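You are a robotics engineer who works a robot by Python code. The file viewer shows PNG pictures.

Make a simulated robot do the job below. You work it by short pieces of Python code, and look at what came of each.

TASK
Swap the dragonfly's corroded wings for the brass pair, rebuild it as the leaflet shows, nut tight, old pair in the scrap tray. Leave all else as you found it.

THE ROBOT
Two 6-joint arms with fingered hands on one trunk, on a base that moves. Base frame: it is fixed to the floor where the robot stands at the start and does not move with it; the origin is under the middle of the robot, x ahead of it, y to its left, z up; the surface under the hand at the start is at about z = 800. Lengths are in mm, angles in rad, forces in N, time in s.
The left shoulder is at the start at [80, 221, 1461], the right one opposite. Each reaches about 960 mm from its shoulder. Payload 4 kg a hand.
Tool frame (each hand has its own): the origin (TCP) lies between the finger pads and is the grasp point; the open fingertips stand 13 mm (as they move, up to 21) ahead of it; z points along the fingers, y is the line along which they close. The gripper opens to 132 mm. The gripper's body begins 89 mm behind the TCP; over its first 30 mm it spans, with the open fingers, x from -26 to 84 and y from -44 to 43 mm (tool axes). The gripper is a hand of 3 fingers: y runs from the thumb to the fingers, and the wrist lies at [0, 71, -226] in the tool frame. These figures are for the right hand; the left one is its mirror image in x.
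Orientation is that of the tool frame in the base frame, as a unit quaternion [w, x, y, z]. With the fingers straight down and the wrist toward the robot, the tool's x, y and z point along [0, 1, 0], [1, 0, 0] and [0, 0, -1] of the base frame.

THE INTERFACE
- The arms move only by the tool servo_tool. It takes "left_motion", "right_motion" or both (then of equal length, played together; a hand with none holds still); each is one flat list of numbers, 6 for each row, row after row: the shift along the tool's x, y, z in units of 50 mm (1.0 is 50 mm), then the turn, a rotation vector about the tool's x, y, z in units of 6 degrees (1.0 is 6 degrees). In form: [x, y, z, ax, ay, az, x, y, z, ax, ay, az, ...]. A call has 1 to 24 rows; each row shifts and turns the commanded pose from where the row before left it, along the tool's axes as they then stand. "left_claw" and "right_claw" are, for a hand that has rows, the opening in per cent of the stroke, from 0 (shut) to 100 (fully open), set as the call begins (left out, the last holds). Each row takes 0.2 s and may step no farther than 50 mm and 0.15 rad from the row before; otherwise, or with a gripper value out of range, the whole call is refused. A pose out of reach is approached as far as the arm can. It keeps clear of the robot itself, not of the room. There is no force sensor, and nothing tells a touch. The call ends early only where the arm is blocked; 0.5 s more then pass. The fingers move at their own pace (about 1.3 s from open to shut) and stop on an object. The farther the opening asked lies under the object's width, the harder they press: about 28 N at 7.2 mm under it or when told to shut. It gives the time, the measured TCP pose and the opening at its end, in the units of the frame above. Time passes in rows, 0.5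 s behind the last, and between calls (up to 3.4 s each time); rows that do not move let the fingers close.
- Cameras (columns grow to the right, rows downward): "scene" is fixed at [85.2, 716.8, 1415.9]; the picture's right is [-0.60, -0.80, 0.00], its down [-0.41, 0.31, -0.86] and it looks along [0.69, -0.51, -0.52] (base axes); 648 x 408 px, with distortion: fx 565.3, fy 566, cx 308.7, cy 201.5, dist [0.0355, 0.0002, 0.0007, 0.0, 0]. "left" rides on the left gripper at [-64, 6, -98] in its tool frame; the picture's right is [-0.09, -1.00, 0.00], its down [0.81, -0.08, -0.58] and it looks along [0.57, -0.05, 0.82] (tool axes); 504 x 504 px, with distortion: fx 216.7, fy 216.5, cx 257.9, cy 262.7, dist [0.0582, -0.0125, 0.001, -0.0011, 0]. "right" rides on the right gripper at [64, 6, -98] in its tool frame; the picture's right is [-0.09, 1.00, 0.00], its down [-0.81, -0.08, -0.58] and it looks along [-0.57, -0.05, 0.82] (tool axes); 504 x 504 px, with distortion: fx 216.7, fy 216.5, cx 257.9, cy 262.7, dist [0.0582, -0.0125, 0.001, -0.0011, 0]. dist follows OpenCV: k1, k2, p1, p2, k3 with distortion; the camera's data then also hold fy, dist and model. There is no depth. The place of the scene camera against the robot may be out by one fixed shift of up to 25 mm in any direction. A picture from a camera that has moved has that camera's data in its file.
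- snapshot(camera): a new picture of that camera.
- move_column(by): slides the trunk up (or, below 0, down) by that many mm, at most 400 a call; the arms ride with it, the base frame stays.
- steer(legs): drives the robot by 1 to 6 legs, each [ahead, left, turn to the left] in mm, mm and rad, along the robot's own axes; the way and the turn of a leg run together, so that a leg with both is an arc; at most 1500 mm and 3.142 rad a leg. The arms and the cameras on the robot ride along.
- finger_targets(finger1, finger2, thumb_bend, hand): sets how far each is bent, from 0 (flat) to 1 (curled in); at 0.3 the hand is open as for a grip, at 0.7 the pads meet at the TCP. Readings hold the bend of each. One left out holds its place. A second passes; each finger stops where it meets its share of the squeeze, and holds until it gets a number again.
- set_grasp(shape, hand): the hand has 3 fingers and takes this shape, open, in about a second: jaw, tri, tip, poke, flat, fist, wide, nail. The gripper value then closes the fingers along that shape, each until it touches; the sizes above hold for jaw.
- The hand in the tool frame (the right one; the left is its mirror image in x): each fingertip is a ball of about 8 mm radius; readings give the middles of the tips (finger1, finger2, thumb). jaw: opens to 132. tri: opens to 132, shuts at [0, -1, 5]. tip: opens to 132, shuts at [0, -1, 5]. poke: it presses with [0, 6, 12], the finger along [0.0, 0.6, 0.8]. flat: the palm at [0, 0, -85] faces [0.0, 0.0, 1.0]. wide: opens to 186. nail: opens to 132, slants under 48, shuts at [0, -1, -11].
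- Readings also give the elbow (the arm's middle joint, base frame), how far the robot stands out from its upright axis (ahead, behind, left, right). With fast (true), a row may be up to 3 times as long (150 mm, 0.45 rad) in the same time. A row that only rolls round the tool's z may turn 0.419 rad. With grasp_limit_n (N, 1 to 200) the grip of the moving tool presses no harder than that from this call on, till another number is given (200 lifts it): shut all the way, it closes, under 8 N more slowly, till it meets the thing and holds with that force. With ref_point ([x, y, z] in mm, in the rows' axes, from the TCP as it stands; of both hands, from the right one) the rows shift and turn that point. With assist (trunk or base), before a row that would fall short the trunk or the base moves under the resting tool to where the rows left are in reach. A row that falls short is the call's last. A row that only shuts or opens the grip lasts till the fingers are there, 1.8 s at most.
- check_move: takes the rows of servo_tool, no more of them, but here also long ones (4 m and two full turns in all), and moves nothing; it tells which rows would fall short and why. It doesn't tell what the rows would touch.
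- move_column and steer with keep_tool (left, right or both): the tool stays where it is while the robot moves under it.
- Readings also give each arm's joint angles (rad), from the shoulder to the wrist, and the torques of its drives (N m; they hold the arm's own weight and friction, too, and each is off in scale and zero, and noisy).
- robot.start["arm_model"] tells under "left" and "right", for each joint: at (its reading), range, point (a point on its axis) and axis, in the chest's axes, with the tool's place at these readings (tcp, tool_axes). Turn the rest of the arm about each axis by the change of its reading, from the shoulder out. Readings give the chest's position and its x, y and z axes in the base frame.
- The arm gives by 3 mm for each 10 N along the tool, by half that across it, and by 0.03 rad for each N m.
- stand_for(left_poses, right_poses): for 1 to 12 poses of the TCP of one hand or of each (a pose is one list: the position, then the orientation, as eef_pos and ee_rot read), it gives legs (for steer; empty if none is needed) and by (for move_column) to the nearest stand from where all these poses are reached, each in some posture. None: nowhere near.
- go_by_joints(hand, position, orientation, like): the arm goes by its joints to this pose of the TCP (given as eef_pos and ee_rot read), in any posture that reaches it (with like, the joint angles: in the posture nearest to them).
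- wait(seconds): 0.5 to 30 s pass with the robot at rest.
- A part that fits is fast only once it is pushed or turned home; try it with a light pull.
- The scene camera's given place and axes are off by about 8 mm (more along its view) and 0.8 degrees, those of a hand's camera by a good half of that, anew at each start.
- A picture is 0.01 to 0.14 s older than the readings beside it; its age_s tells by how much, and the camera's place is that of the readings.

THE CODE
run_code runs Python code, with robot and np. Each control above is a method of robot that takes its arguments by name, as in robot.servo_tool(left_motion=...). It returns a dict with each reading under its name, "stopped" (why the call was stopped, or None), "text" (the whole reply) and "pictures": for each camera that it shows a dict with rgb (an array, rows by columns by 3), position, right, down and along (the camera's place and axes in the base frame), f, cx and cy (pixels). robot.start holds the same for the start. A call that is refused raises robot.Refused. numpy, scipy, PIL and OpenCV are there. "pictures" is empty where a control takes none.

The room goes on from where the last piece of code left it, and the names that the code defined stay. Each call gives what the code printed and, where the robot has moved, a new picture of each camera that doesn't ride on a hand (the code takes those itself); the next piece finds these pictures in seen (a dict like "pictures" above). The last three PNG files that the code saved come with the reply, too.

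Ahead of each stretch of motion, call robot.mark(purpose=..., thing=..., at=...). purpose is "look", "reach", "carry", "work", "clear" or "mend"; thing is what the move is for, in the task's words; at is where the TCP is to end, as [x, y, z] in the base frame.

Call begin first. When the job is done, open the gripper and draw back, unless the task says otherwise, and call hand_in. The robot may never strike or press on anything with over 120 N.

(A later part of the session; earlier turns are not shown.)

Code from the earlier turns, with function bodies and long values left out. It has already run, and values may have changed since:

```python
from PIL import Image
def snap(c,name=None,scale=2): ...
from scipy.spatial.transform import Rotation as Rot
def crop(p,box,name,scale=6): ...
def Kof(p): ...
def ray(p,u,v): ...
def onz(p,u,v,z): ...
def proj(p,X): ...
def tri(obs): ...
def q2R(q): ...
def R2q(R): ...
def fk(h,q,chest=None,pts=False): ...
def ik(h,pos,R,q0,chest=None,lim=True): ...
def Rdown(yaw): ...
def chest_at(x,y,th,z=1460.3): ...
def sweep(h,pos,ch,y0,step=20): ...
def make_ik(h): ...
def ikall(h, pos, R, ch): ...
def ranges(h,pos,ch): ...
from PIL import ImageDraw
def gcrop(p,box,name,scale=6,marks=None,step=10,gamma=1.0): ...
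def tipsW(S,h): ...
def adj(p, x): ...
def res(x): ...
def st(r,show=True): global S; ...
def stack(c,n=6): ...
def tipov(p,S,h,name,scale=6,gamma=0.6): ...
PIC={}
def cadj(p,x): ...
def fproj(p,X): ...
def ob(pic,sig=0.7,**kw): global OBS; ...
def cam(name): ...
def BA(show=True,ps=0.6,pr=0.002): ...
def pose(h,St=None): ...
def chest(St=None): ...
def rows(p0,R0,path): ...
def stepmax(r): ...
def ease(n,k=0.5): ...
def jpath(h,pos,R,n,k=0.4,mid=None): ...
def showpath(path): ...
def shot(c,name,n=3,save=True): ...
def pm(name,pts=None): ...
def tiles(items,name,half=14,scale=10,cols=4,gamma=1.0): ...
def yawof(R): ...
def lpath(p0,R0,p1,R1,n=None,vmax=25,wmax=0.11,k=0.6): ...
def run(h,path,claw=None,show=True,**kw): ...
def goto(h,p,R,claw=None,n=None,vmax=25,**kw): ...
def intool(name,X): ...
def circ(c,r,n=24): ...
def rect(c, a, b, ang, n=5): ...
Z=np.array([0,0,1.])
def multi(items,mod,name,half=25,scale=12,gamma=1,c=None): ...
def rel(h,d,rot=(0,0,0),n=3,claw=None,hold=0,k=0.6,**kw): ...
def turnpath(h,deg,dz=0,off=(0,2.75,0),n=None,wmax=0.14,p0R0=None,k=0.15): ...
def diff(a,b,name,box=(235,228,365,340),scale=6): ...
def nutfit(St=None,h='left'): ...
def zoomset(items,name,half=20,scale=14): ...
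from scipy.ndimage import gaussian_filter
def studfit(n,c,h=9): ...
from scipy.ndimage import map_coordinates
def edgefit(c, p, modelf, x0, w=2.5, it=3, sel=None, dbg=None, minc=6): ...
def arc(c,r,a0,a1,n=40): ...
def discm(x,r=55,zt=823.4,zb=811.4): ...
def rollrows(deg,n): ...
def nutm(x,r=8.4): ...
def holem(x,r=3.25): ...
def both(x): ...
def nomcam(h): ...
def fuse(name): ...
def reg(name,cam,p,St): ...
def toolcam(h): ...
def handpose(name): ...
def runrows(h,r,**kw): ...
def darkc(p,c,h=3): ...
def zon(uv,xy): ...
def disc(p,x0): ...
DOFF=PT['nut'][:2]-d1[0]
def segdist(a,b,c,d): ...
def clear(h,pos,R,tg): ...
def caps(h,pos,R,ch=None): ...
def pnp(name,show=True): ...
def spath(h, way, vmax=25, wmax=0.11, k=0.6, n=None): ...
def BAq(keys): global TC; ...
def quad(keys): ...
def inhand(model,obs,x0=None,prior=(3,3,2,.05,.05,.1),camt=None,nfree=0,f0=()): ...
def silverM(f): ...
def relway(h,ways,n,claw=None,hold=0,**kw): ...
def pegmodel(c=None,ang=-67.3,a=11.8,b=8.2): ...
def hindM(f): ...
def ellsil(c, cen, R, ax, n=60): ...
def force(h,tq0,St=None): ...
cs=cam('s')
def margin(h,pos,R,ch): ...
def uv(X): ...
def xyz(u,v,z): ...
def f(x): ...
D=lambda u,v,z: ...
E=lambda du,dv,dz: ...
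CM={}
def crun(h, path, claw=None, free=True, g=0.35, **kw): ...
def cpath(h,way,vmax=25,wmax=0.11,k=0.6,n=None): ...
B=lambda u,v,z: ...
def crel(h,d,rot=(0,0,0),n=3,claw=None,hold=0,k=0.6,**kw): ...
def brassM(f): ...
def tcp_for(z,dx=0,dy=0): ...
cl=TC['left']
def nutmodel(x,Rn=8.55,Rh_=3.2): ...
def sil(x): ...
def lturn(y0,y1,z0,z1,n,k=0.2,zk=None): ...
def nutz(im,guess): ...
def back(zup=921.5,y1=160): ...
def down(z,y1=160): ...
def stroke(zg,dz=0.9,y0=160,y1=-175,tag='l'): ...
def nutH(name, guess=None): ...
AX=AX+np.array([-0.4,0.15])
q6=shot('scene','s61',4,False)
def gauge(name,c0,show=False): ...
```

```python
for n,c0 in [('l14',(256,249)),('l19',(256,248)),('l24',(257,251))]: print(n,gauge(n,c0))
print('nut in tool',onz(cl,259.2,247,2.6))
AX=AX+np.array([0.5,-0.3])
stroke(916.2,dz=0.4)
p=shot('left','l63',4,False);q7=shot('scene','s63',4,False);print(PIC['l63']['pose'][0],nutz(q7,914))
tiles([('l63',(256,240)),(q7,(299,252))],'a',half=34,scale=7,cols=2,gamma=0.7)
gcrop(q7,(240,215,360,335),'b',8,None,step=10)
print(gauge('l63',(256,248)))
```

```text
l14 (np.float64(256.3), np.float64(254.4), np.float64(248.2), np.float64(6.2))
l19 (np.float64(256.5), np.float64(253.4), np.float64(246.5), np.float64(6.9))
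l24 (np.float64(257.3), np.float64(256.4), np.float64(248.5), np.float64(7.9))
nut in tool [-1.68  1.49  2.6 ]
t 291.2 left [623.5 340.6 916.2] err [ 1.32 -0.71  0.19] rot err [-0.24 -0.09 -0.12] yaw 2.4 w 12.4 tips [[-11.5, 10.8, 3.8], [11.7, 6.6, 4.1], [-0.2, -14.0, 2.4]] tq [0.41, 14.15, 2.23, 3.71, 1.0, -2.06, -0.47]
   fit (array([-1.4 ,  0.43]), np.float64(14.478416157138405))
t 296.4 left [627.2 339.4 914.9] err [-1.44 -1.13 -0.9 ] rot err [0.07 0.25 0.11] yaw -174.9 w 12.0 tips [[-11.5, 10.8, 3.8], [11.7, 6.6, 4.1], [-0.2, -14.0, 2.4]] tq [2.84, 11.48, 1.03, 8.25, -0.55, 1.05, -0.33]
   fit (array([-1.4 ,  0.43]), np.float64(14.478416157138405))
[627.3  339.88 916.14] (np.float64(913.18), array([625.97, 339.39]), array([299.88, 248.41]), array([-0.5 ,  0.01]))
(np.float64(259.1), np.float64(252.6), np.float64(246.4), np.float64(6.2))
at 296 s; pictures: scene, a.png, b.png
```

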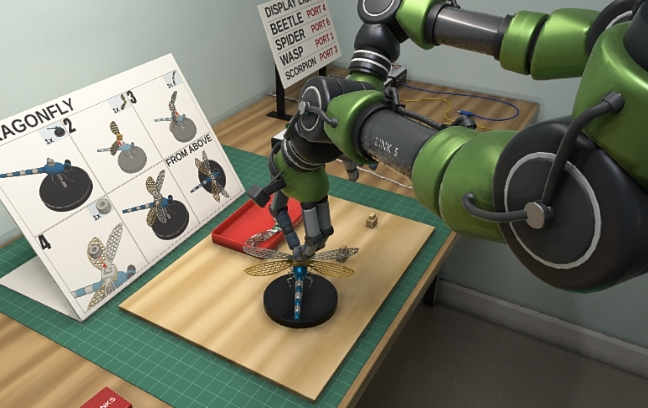

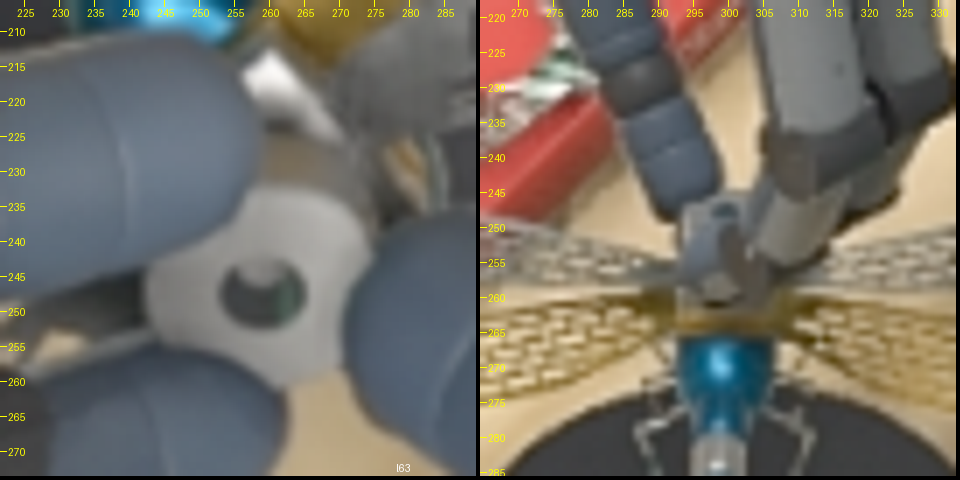

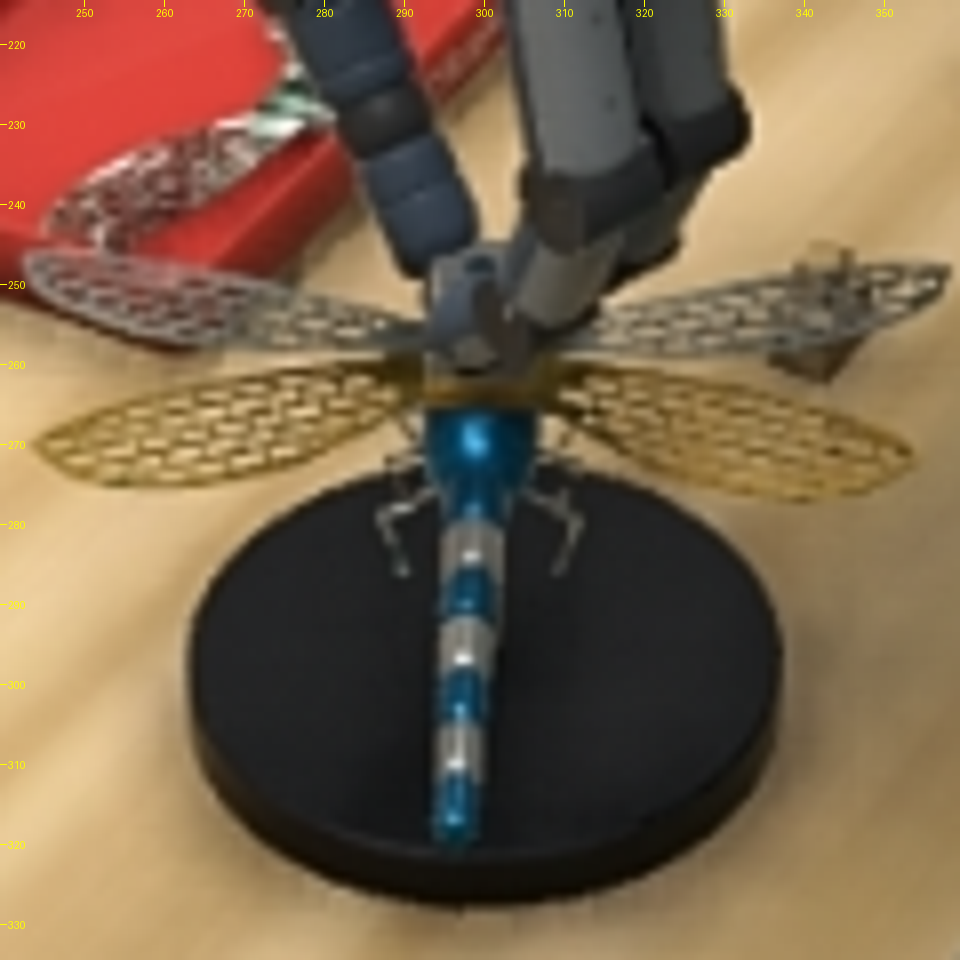

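```python
def topview(name,z,c0,half=110,res=0.5):
    c=cam(name);g=np.arange(-half,half,res);X,Y=np.meshgrid(g,-g)
    P=np.stack([c0[0]+X.ravel(),c0[1]+Y.ravel(),np.full(X.size,z)],1);u=fproj(c,P)
    a=np.stack([map_coordinates(c['rgb'][...,k].astype(float) if 'rgb' in c else PIC[name]['p']['rgb'][...,k].astype(float),[u[:,1],u[:,0]],order=1).reshape(X.shape) for k in range(3)],2)
    im=Image.fromarray(a.astype(np.uint8));d=ImageDraw.Draw(im);d.text((5,5),name,fill=(255,0,0));n=im.width/2
    for ang in (-67.3,):
        v=np.array([np.cos(np.radians(ang)),-np.sin(np.radians(ang))]);w=np.array([-v[1],v[0]])
        for s in(1,-1):
            for (xx,yy) in [(85.06,22.56),(78.04,-24.9)]:
                t=n+(s*xx*w+yy*v)/res;d.ellipse([t[0]-2,t[1]-2,t[0]+2,t[1]+2],fill=(255,0,255))
    return im
ims=[topview(n,897,[616.1,349.9]) for n in ['l5','l6','l7','l8','l9','l10']]
W=Image.new('RGB',(444*3,444*2))
for i,im in enumerate(ims): W.paste(im,(444*(i%3),444*(i//3)))
W.save('a.png')
```

```text
at 296 s; pictures: a.png
```

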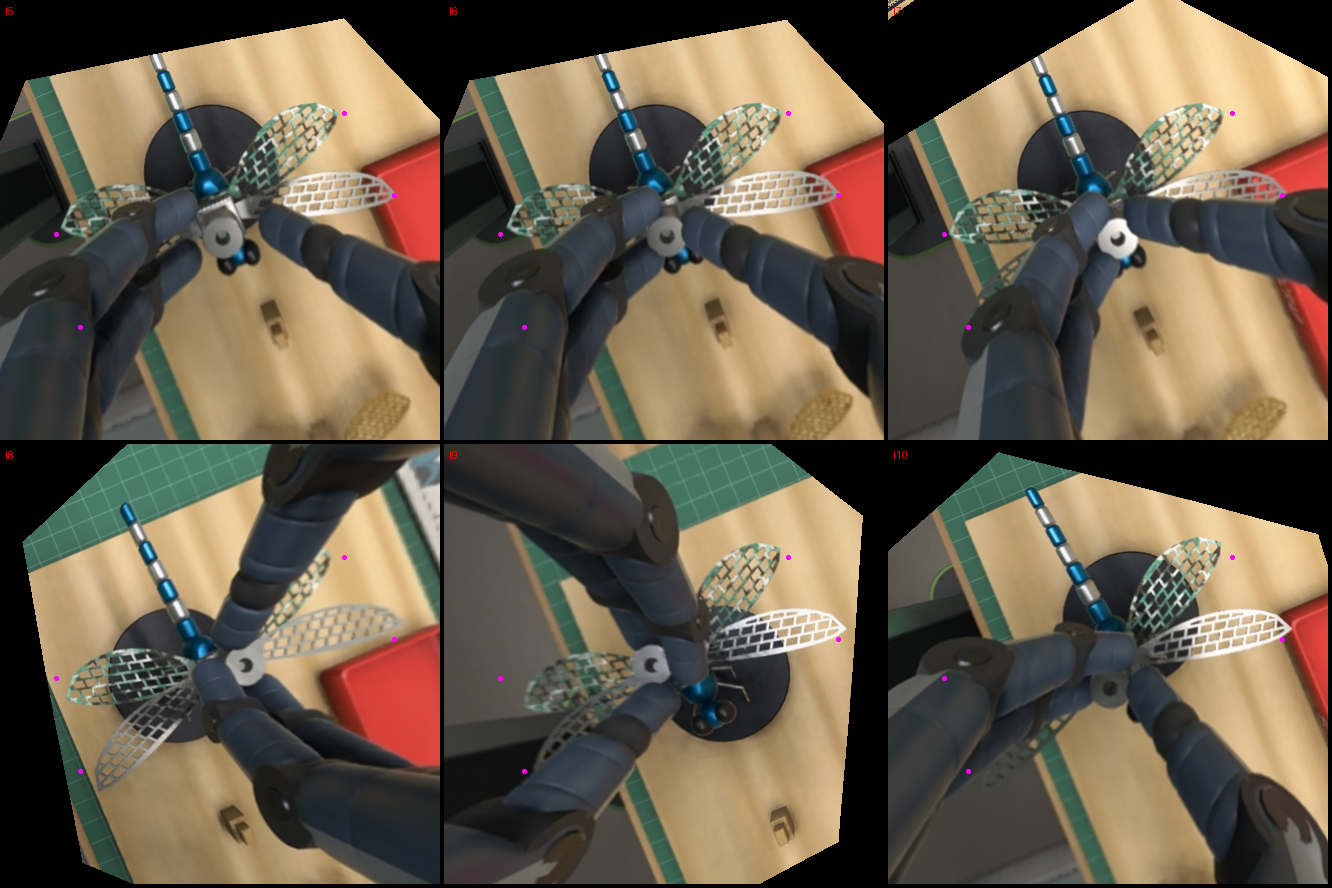

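```python
AX=np.array([625.4,340.4])
back(920.0)
down(915.5)
p2=shot('left','l64',5,False);print(PIC['l64']['pose'][0])
def holec(name,c0=(256,248)):
    a=PIC[name]['p']['rgb'].astype(float).mean(2);u,v=c0;g=gaussian_filter(a,2.5)[v-7:v+8,u-7:u+8];j=np.unravel_index(g.argmin(),g.shape);return u-7+j[1],v-7+j[0]
print(holec('l64'))
tiles([('l64',(256,243))],'a',half=30,scale=12,cols=1,gamma=0.7)
```

```text
t 302.3 None err [0.58 0.33 0.9 ] rot [-0.28 -0.2  -0.2 ] [0.88, 9.43, 1.46, 6.54, 0.27, 0.1, -0.03]
t 303.3 left [627.7 339.  917.6] err [-0.5   0.26  2.1 ] rot err [-0.28 -0.2  -0.36] yaw 159.6 w 24.5 tips [[-11.6, 19.0, 4.2], [12.4, 17.8, 4.5], [-0.6, -19.2, 3.1]] tq [1.65, 9.41, 1.67, 6.14, 0.43, 0.19, -0.14]
[627.08 339.36 917.91]
(np.int64(257), np.int64(246))
at 303 s; pictures: scene, a.png
```

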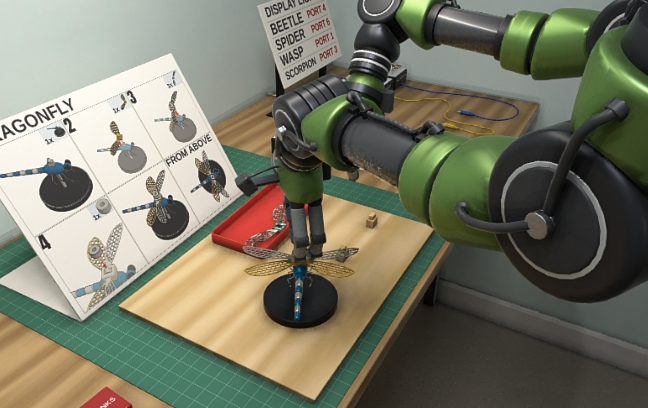

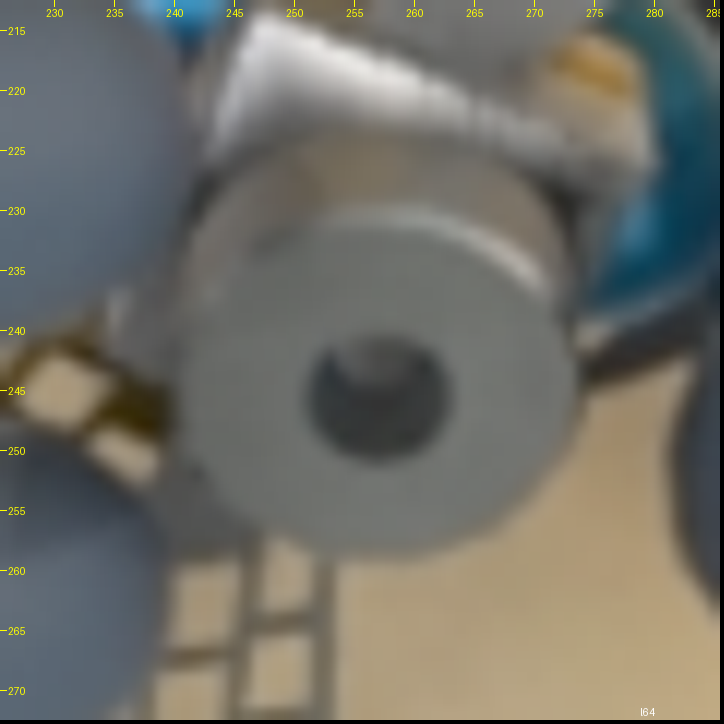

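```python
print(gauge('l64',(257,246)),onz(cl,257,245.6,4.4))
p0,R0=CM['left'];n_=onz(cl,257,245.6,4.4)
OFF=np.array([-0.9,2.9,0]);sh=R0@(np.r_[n_[:2],0]-OFF)
g=p0+sh;AX=(g+R0@OFF)[:2];print(AX)
crun('left',[(np.r_[g[:2],913.6],R0)],free=False)
p2=shot('left','l65',3,False);print(holec('l65'),PIC['l65']['pose'][0])
g=(np.r_[g[:2],913.8],R0)
crun('left',[g,g]+lturn(160,2,913.8,915.3,22,k=0.15,zk=lambda t:min(1,t*5)),claw=2,free=False);print(nutfit())
p=shot('left','l66',4,False);q8=shot('scene','s66',4,False);print(PIC['l66']['pose'][0],nutz(q8,913))
tiles([('l65',(256,243)),('l66',(256,243))],'a',half=30,scale=8,cols=2,gamma=0.9)
gcrop(q8,(240,215,360,335),'b',8,None,step=10)
```

```text
(np.float64(257.1), np.float64(251.2), np.float64(244.5), np.float64(6.7)) [-1.33  2.6   4.4 ]
[626.21 340.88]
t 304.0 left [626.7 338.1 914.9] err [-1.93 -0.94  1.3 ] rot err [-0.28 -0.2  -0.36] yaw 159.6 w 21.8 tips [[-12.4, 19.5, 4.8], [11.6, 18.5, 4.6], [0.1, -20.0, 4.1]] tq [1.4, 9.51, 1.63, 6.13, 0.52, 0.41, -0.18]
(np.int64(257), np.int64(248)) [627.08 337.93 914.73]
t 310.0 left [623.8 343.1 917.9] err [0.51 1.42 2.6 ] rot err [ 0.01 -0.32 -0.06] yaw 1.9 w 7.3 tips [[-12.6, 17.9, 5.9], [11.9, -2.4, -0.2], [0.6, -9.6, 3.3]] tq [-2.67, 12.55, 1.45, 3.11, 1.64, -1.5, -0.82]
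(array([-1.57,  6.28]), np.float64(16.023457509759357))
[623.71 342.74 917.58] (np.float64(912.36), array([632.93, 338.92]), array([297.32, 246.42]), array([-0.55,  0.01]))
at 310 s; pictures: scene, a.png, b.png
```

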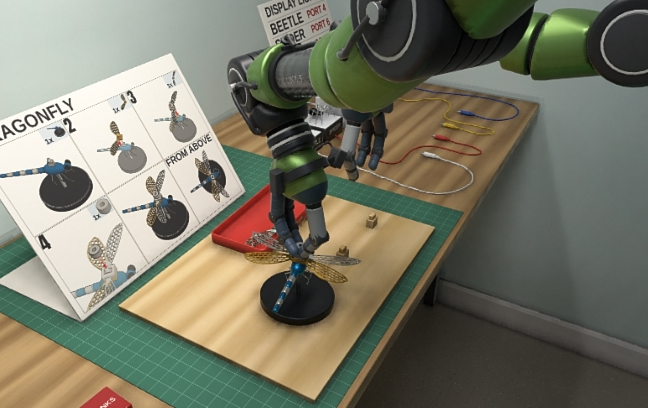

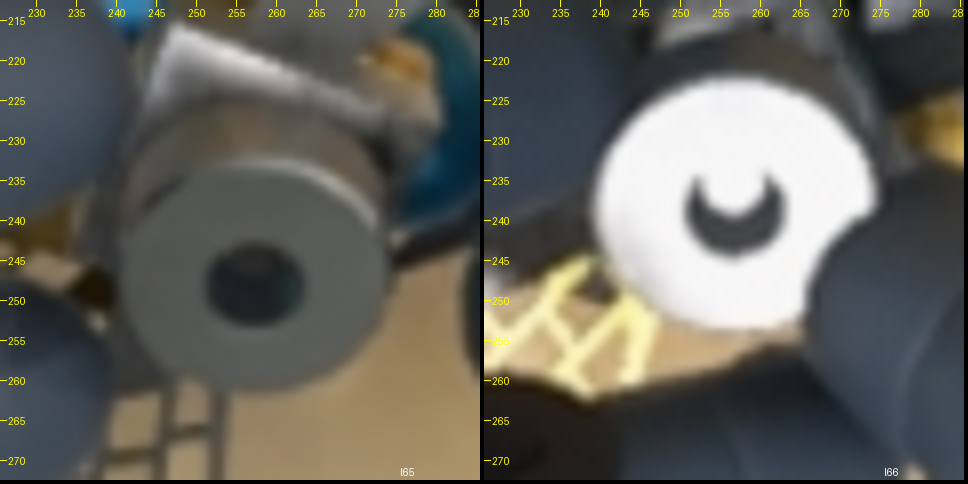

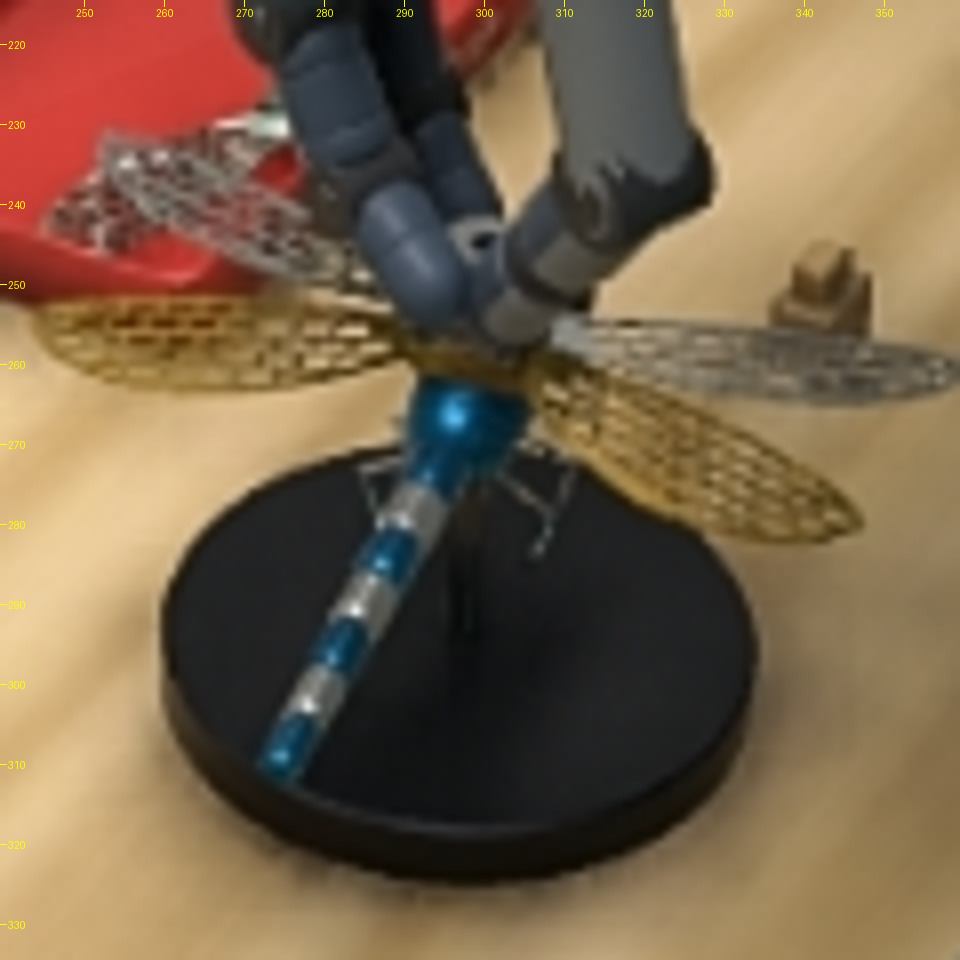

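```python
def discT(x):
    P,T=discm(x[:2],55,825.5,811.3);c0=np.array([x[0],x[1],811.3]);Q=Rot.from_rotvec([x[2],x[3],0]).as_matrix();lift=55*np.hypot(x[2],x[3])
    return (P-c0)@Q.T+c0+Z*lift,T@Q.T
x,n,r=edgefit(cs,q8,discT,[629,339,0.03,0.0],w=3.5,it=5,dbg='a');print(x[:2],np.degrees(x[2:]),n,r)
pp,R=PIC['l66']['pose'];print('nut',[ (pp+R@onz(cl,256.6,239,z)).round(1) for z in (2,3.5,5)])
print([ (onz(cs,299.7,244.4,z)).round(1) for z in (912,914,916)])
print(tri([(cam('l66'),256.6,239),(cs,299.7,244.4)]))
print(force('left',[0.5,15.2,1.7,4.6,0.4,0.0,-0.15]),gauge('l66',(257,239)))
```

```text
[629.63 343.57] [ 4.28 -1.32] 79 0.10915857559102027
nut [array([627.2, 336.3, 915.6]), array([627.2, 337.2, 914.1]), array([627.1, 338. , 912.6])]
[array([633.6, 333.3, 912. ]), array([631.4, 334.9, 914. ]), array([629.2, 336.5, 916. ])]
(array([627.86, 336.54, 916.39]), [np.float64(0.8086308352149089), np.float64(0.8086308352149566)])
(array([-6.45, -5.16,  2.53]), array([-4.93, -6.6 , -2.57])) (np.float64(256.8), np.float64(244.6), np.float64(239.3), np.float64(5.3))
at 310 s; pictures: a.png
```

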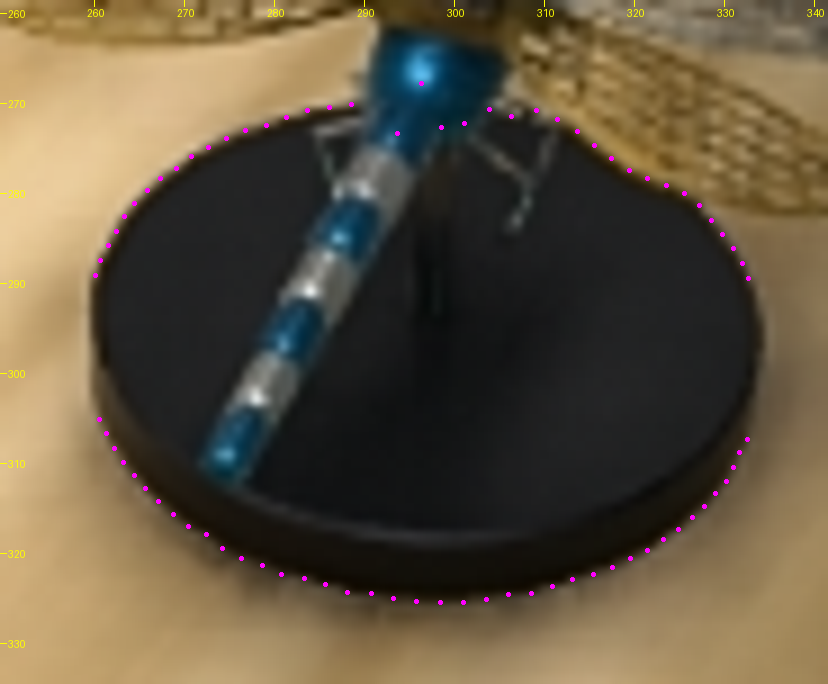

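```python
p0,R0=CM['left'];tg=p0+np.array([1.8,7.5,-0.8])
robot.mark(purpose='mend',thing='dragonfly stand',at=[float(v) for v in tg])
crun('left',lpath(p0,R0,tg,R0,4),free=False)
p=shot('left','l67',3,False);q9=shot('scene','s67',4,False)
x,n,r=edgefit(cs,q9,discT,[629,343,0.01,0.0],w=3.5,it=5,dbg='a');print(x[:2],np.degrees(x[2:]),n,r,disc(q9,[629,343]))
print(force('left',[0.5,15.2,1.7,4.6,0.4,0.0,-0.15]))
gcrop(p,(190,180,330,310),'b',6,None,step=10)
```

```text
t 311.5 left [625.9 347.7 915.4] err [ 0.81 -1.48  0.9 ] rot err [-0.08 -0.24 -0.06] yaw 1.9 w 7.4 tips [[-12.6, 17.9, 5.9], [11.9, -2.4, -0.2], [0.6, -9.6, 3.3]] tq [-1.01, 13.07, 1.33, 2.65, 1.09, -2.24, -0.58]
[630.45 342.89] [ 1.34 -0.01] 77 0.1157340557418671 (array([631.79, 341.44]), np.int64(77), np.float64(0.20618257669782233))
(array([-8.38, -2.4 ,  5.85]), array([-2.12, -8.43, -5.88]))
at 311 s; pictures: scene, a.png, b.png
```

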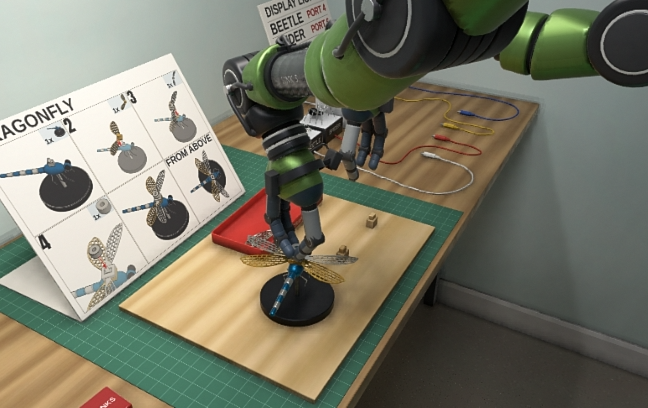

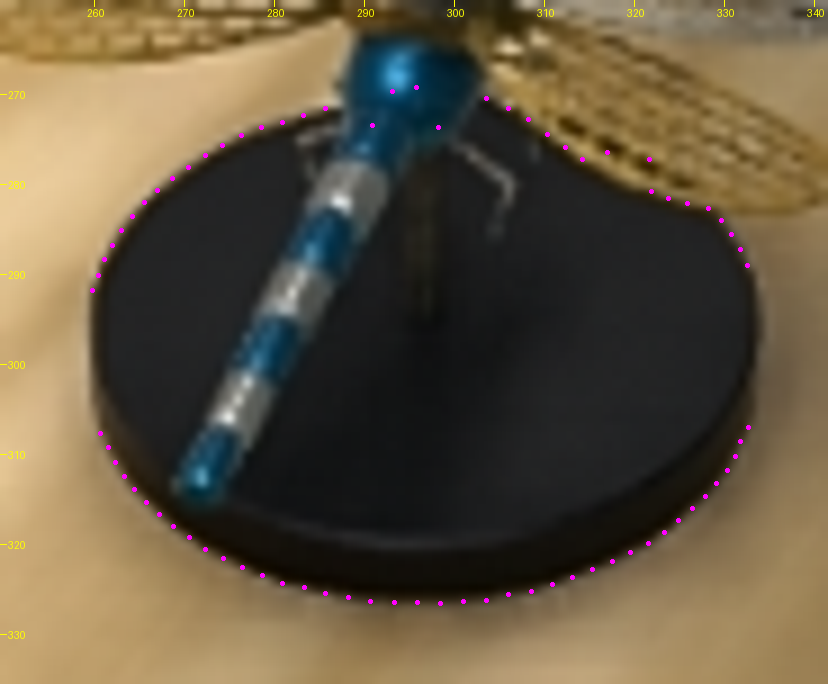

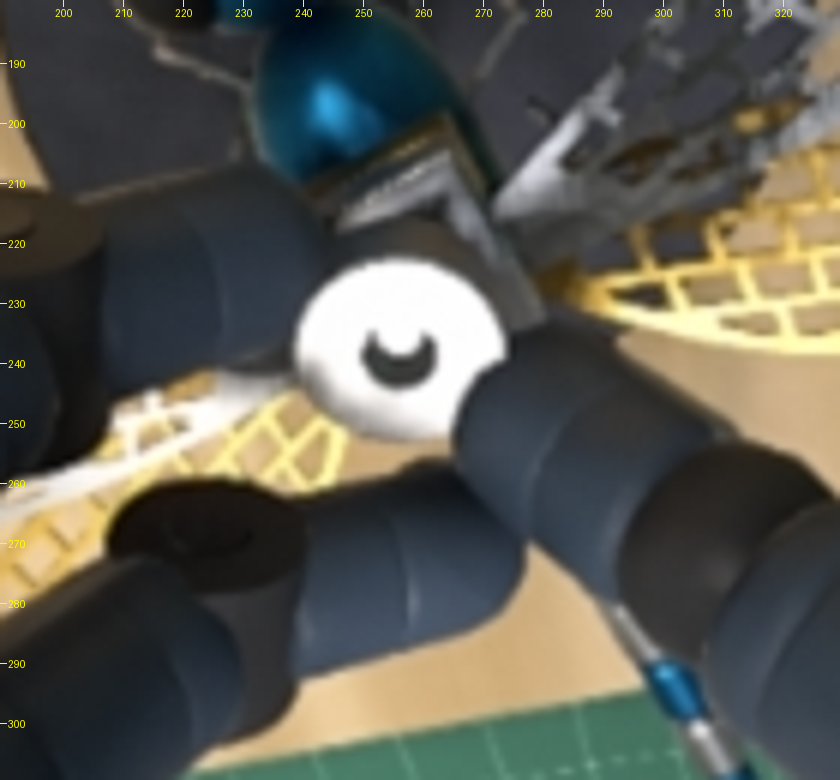

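```python
p0,R0=CM['left'];AX=np.array([629.6,343.6]);tg=np.r_[AX,917.5]-R0@OFF;print(tg,p0)
robot.mark(purpose='mend',thing='nut',at=[float(v) for v in tg])
crun('left',[(p0,R0),(p0,R0),((p0+tg)/2+Z*1,R0),(tg,R0)],claw=24,free=False)
p=shot('left','l68',5,False);q10=shot('scene','s68',4,False);print(PIC['l68']['pose'][0])
x,n,r=edgefit(cs,q10,discT,[630,343,0.001,0.0],w=3.5,it=5);print(x[:2],np.degrees(x[2:]),n,r,disc(q10,[629,343]))
TL2=S['left_joint torques']
gcrop(p,(190,180,330,310),'b',7,None,step=10)
gcrop(q10,(235,215,365,335),'a',8,None,step=10)
```

```text
[626.67 344.4  917.5 ] [625.09 349.18 914.5 ]
t 313.7 left [626.  342.5 919.7] err [-0.67 -1.9   2.2 ] rot err [ 0.08  0.08 -0.22] yaw 1.8 w 32.1 tips [[-11.3, 24.1, 5.4], [12.4, 24.1, 6.1], [-0.2, -25.6, 3.3]] tq [0.71, 14.28, 0.39, 4.32, 0.25, -1.21, -0.2]
[625.39 343.1  919.66]
[630.68 342.66] [0.83 0.17] 74 0.1035359690442316 (array([631.62, 341.7 ]), np.int64(74), np.float64(0.10432705341514242))
at 314 s; pictures: scene, b.png, a.png
```

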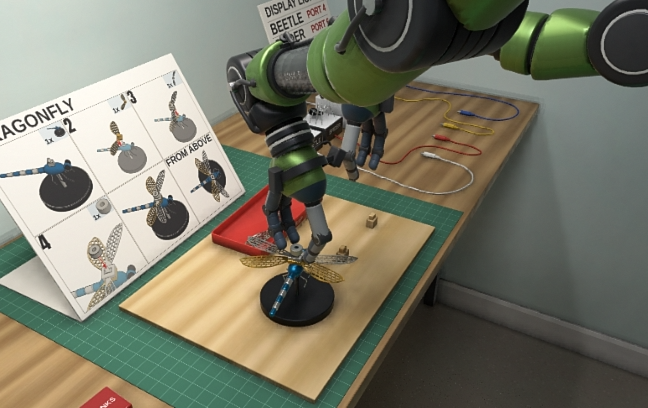

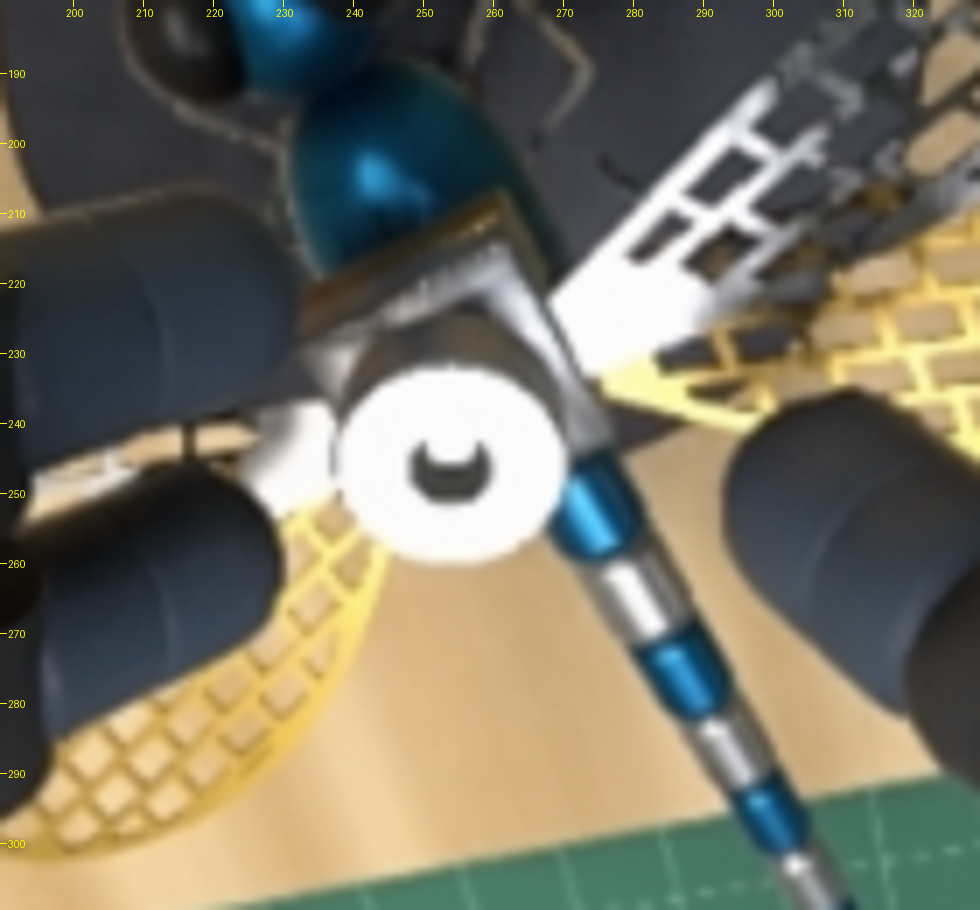

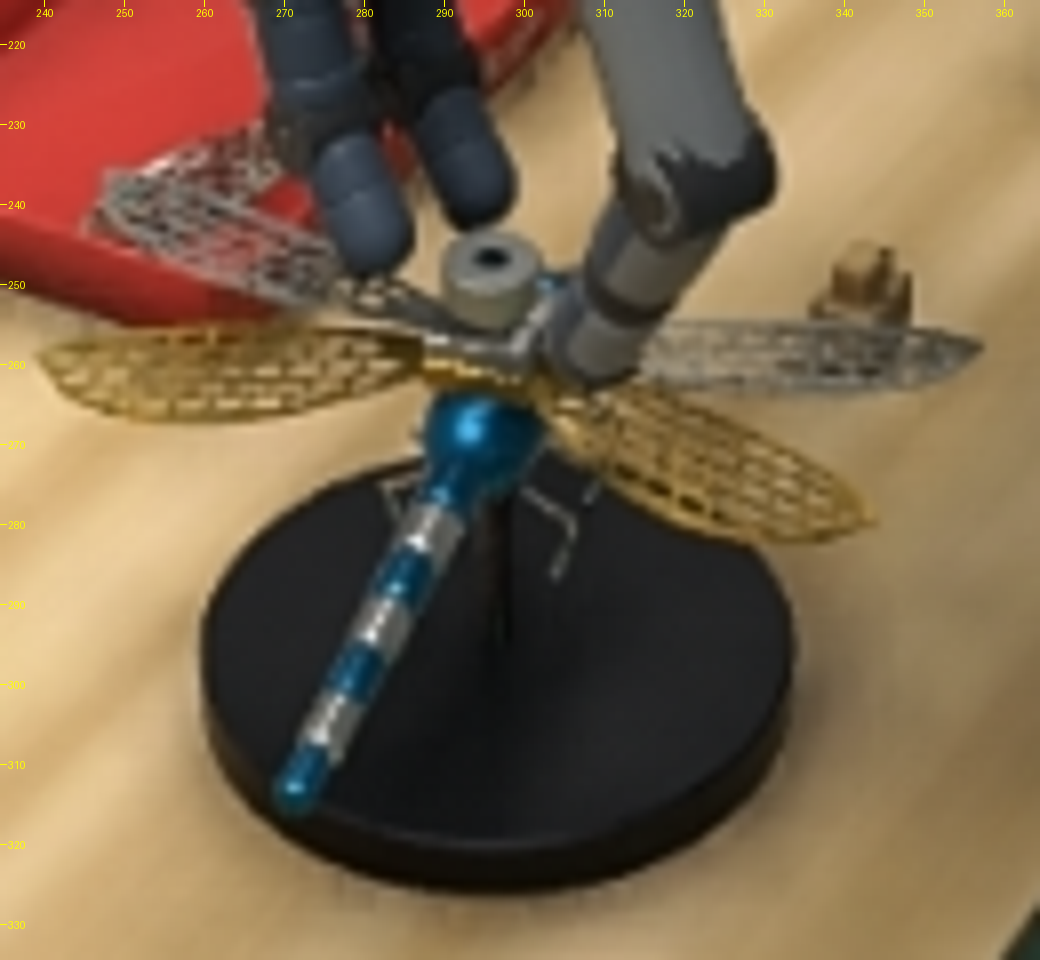

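```python
print('l68',gauge('l68',(254,246)),'l7',holec('l7'),gauge('l7',(255,250)),'l6',gauge('l6',(255,252)))
print(nutz2:=None)
d=disc(q10,[631,342])[0];xy=d+DOFF;u=darkc(q10,(296,247),2);print(u,zon(u,xy),xy)
print(tri([(cam('l68'),253.8,246.4),(cs,*u)]))
T=onz(cs,271,314.5,881.5);print('tail',T,np.degrees(np.arctan2(*(xy-T[:2])[::-1])))
F=onz(cs,239,259.3,893.6);N=onz(cs,344.3,279.6,893.6);print(F,N,np.linalg.norm(F-N),np.degrees(np.arctan2(*(F-N)[:2][::-1]))-90)
tiles([('l68',(254,246)),('l7',(255,250)),('l6',(255,251)),('l8',(255,250))],'a',half=14,scale=14,cols=2,gamma=1.0)
```

```text
l68 (np.float64(253.8), np.float64(251.4), np.float64(245.7), np.float64(5.7)) l7 (np.int64(255), np.int64(255)) (np.float64(255.9), np.float64(258.9), np.float64(253.7), np.float64(5.2)) l6 (np.float64(256.5), np.float64(256.5), np.float64(251.6), np.float64(4.9))
None
[296.01 246.79] (np.float64(913.7528215926221), array([-0.32,  0.01])) [630.47 342.67]
(array([629.49, 342.93, 914.51]), [np.float64(0.10991908267002205), np.float64(0.10991908267010417)])
tail [566.45 428.99 881.5 ] -53.43888235106708
[677.65 409.42 893.6 ] [551.66 317.94 893.6 ] 155.69573615259165 -54.017542785089425
at 314 s; pictures: a.png
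```

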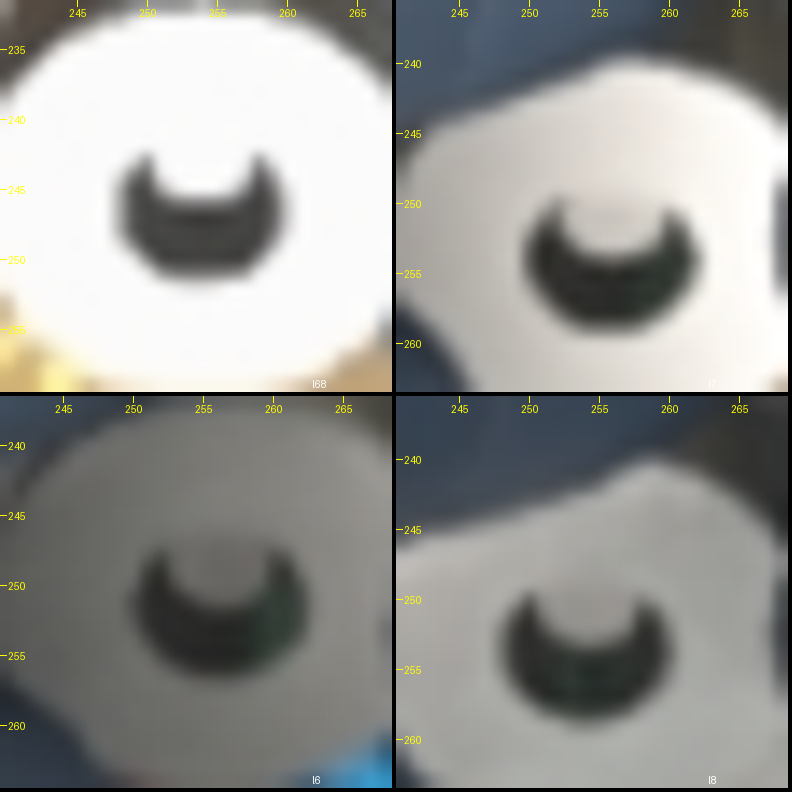

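```python
AX=np.array([630.6,343.2]);R0=CM['left'][1]
robot.mark(purpose='work',thing='nut',at=[float(AX[0]),float(AX[1]),914.0])
g=np.r_[AX,915.0]-R0@OFF
crun('left',lpath(*CM['left'],g,R0,2),claw=17,free=False)
TL2b=S['left_joint torques']
p=shot('left','l69',3,False);print(holec('l69'),PIC['l69']['pose'][0])
tiles([('l69',(256,243))],'a',half=40,scale=8,cols=1,gamma=1)
```

```text
t 314.7 left [626.8 342.3 915.5] err [-0.87 -1.7   0.5 ] rot err [ 0.24  0.09 -0.22] yaw 1.8 w 21.2 tips [[-12.0, 14.5, 3.7], [12.2, 14.3, 2.7], [-0.1, -14.1, 2.6]] tq [0.38, 15.74, 2.15, 3.22, 0.52, -1.02, -0.25]
(np.int64(256), np.int64(250)) [626.84 342.82 915.62]
at 315 s; pictures: scene, a.png
```

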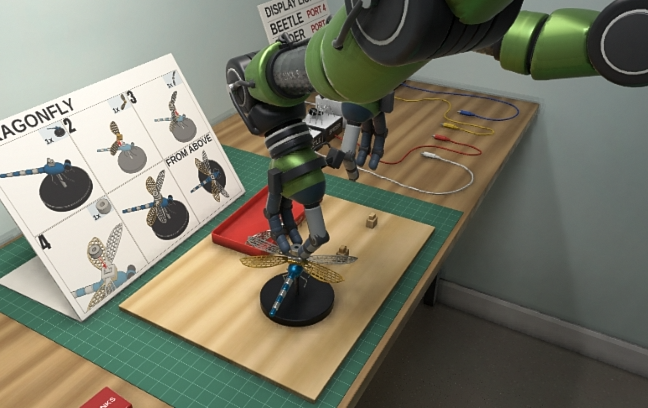

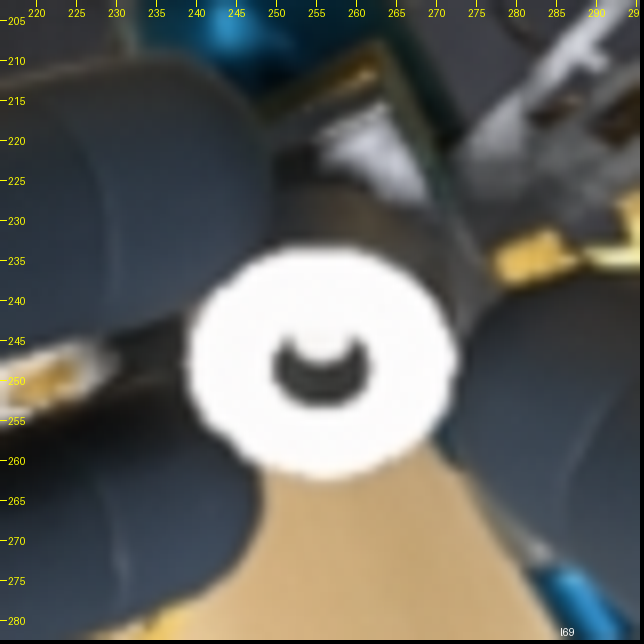

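```python
def stand(im):
    d=disc(im,[631,342])[0];x,n,r=edgefit(cs,im,discT,[d[0],d[1],0.001,0.0],w=3.5,it=3)
    # heading from the tail: match brightness-chroma along rays
    xy=d+DOFF;a=im['rgb'].astype(float);bl=gaussian_filter(a[...,2]-a[...,0],0.7);best=[]
    angs=np.arange(-100,-25,0.25)
    for an in angs:
        v=-np.array([np.cos(np.radians(an)),np.sin(np.radians(an))]);P=np.array([np.r_[xy+v*s,881.5] for s in list(np.arange(40,104,1.5))]);u=fproj(cs,P)
        best.append(np.clip(map_coordinates(bl,[u[:,1],u[:,0]],order=1),0,None).mean())
    b=np.array(best);w=np.clip(b-0.6*b.max(),0,None)
    return dict(xy=xy.round(1),tilt=np.degrees(x[2:]).round(1),head=round((w*angs).sum()/w.sum(),1))
print(stand(q10),stand(q7))
g=tuple(CM['left']);AX=np.array([630.4,342.6])
path=[g,(g[0]-Z*0.5,g[1])]+lturn(2,-86,914.5,913.0,13,k=0.3,zk=lambda t:min(1,t*4))
crun('left',path,claw=2,free=False);print(nutfit())
p=shot('left','l70',4,False);q11=shot('scene','s70',4,False);print(PIC['l70']['pose'][0],stand(q11));hc_=holec('l70');print(hc_,gauge('l70',(hc_[0],hc_[1]-2)))
tiles([('l70',(256,243))],'a',half=40,scale=8,cols=1,gamma=0.9)
gcrop(q11,(235,215,365,335),'b',6,None,step=10)
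```

```text
{'xy': array([630.5, 342.7]), 'tilt': array([0.8, 0.1]), 'head': np.float64(-53.7)} {'xy': array([624.8, 340.3]), 'tilt': array([0.2, 0.2]), 'head': np.float64(-38.5)}
t 318.8 left [633.4 341.9 915.7] err [ 2.3  -3.66  2.7 ] rot err [-0.34 -0.13  0.36] yaw -85.6 w 10.5 tips [[-11.5, 16.8, 6.3], [12.4, 8.3, 2.1], [0.1, -10.3, 3.7]] tq [2.89, 10.12, 1.47, 2.55, -1.07, -2.14, -0.78]
(array([-2.35,  4.69]), np.float64(15.183679736003853))
[632.64 342.05 916.11] {'xy': array([630.7, 337.7]), 'tilt': array([0.4, 0.1]), 'head': np.float64(-68.0)}
(np.int64(254), np.int64(247)) (np.float64(253.5), np.float64(250.5), np.float64(244.8), np.float64(5.7))
at 319 s; pictures: scene, a.png, b.png
```

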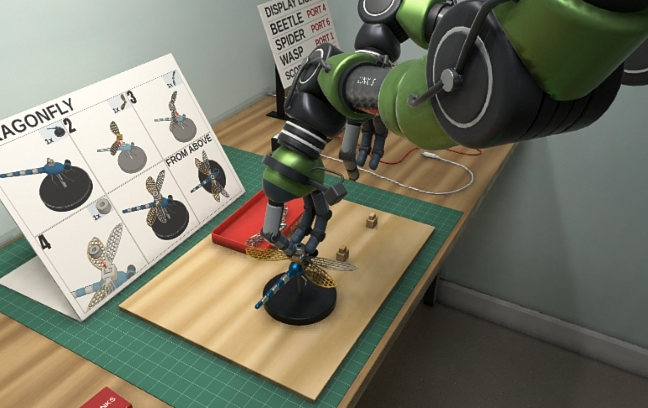

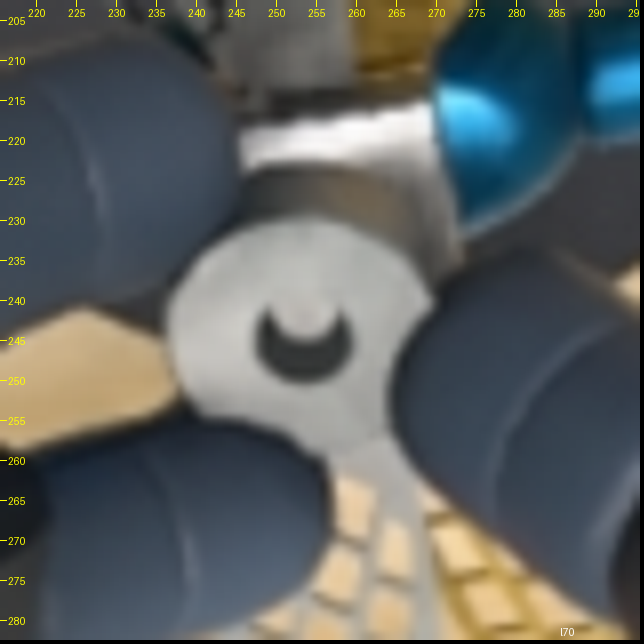

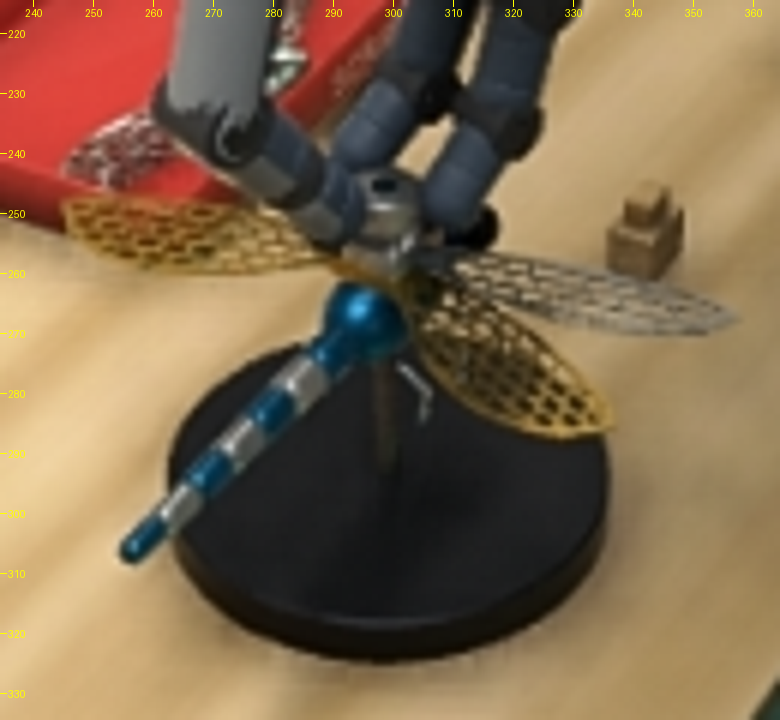

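```python
p0,R0=CM['left'];AX=np.array([630.8,338.0]);tg=np.r_[AX,917.5]-R0@OFF;mid=p0+np.array([1.8,-3.2,1.5]);print(p0,mid,tg)
robot.mark(purpose='mend',thing='nut',at=[float(v) for v in tg])
crun('left',[(p0*0.4+mid*0.6,R0),(mid,R0)],free=False)
crun('left',[(mid,R0),((mid+tg)/2,R0),(tg,R0)],claw=24,free=False)
p=shot('left','l71',6,False);q12=shot('scene','s71',5,False);print(PIC['l71']['pose'][0],stand(q12));hc_=holec('l71');print(hc_,gauge('l71',(hc_[0],hc_[1]-2)))
tiles([('l71',(256,243))],'a',half=40,scale=10,cols=1,gamma=0.9)
gcrop(q12,(235,215,365,335),'b',8,None,step=10)
```

```text
[631.1  345.56 913.  ] [632.9  342.36 914.5 ] [631.5  340.96 917.5 ]
t 319.7 left [632.9 342.3 915.1] err [ 0.   -0.06  0.6 ] rot err [-0.34 -0.01  0.13] yaw -85.9 w 10.5 tips [[-11.5, 16.8, 6.3], [11.8, 8.2, 2.0], [0.1, -10.3, 3.7]] tq [1.26, 12.0, 1.24, 4.22, -0.13, -0.71, -0.17]
t 321.7 left [630.9 339.5 917.1] err [-0.6  -1.46 -0.4 ] rot err [ 0.01 -0.23 -0.22] yaw -86.2 w 32.5 tips [[-11.9, 24.4, 4.5], [12.1, 23.9, 4.6], [0.4, -25.1, 3.6]] tq [0.88, 12.23, 2.52, 4.79, -0.43, -0.9, -0.21]
[630.09 339.79 917.76] {'xy': array([630.3, 337.9]), 'tilt': array([ 0.3, -0. ]), 'head': np.float64(-69.0)}
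(np.int64(259), np.int64(248)) (np.float64(258.6), np.float64(251.6), np.float64(245.9), np.float64(5.7))
at 322 s; pictures: scene, a.png, b.png
```

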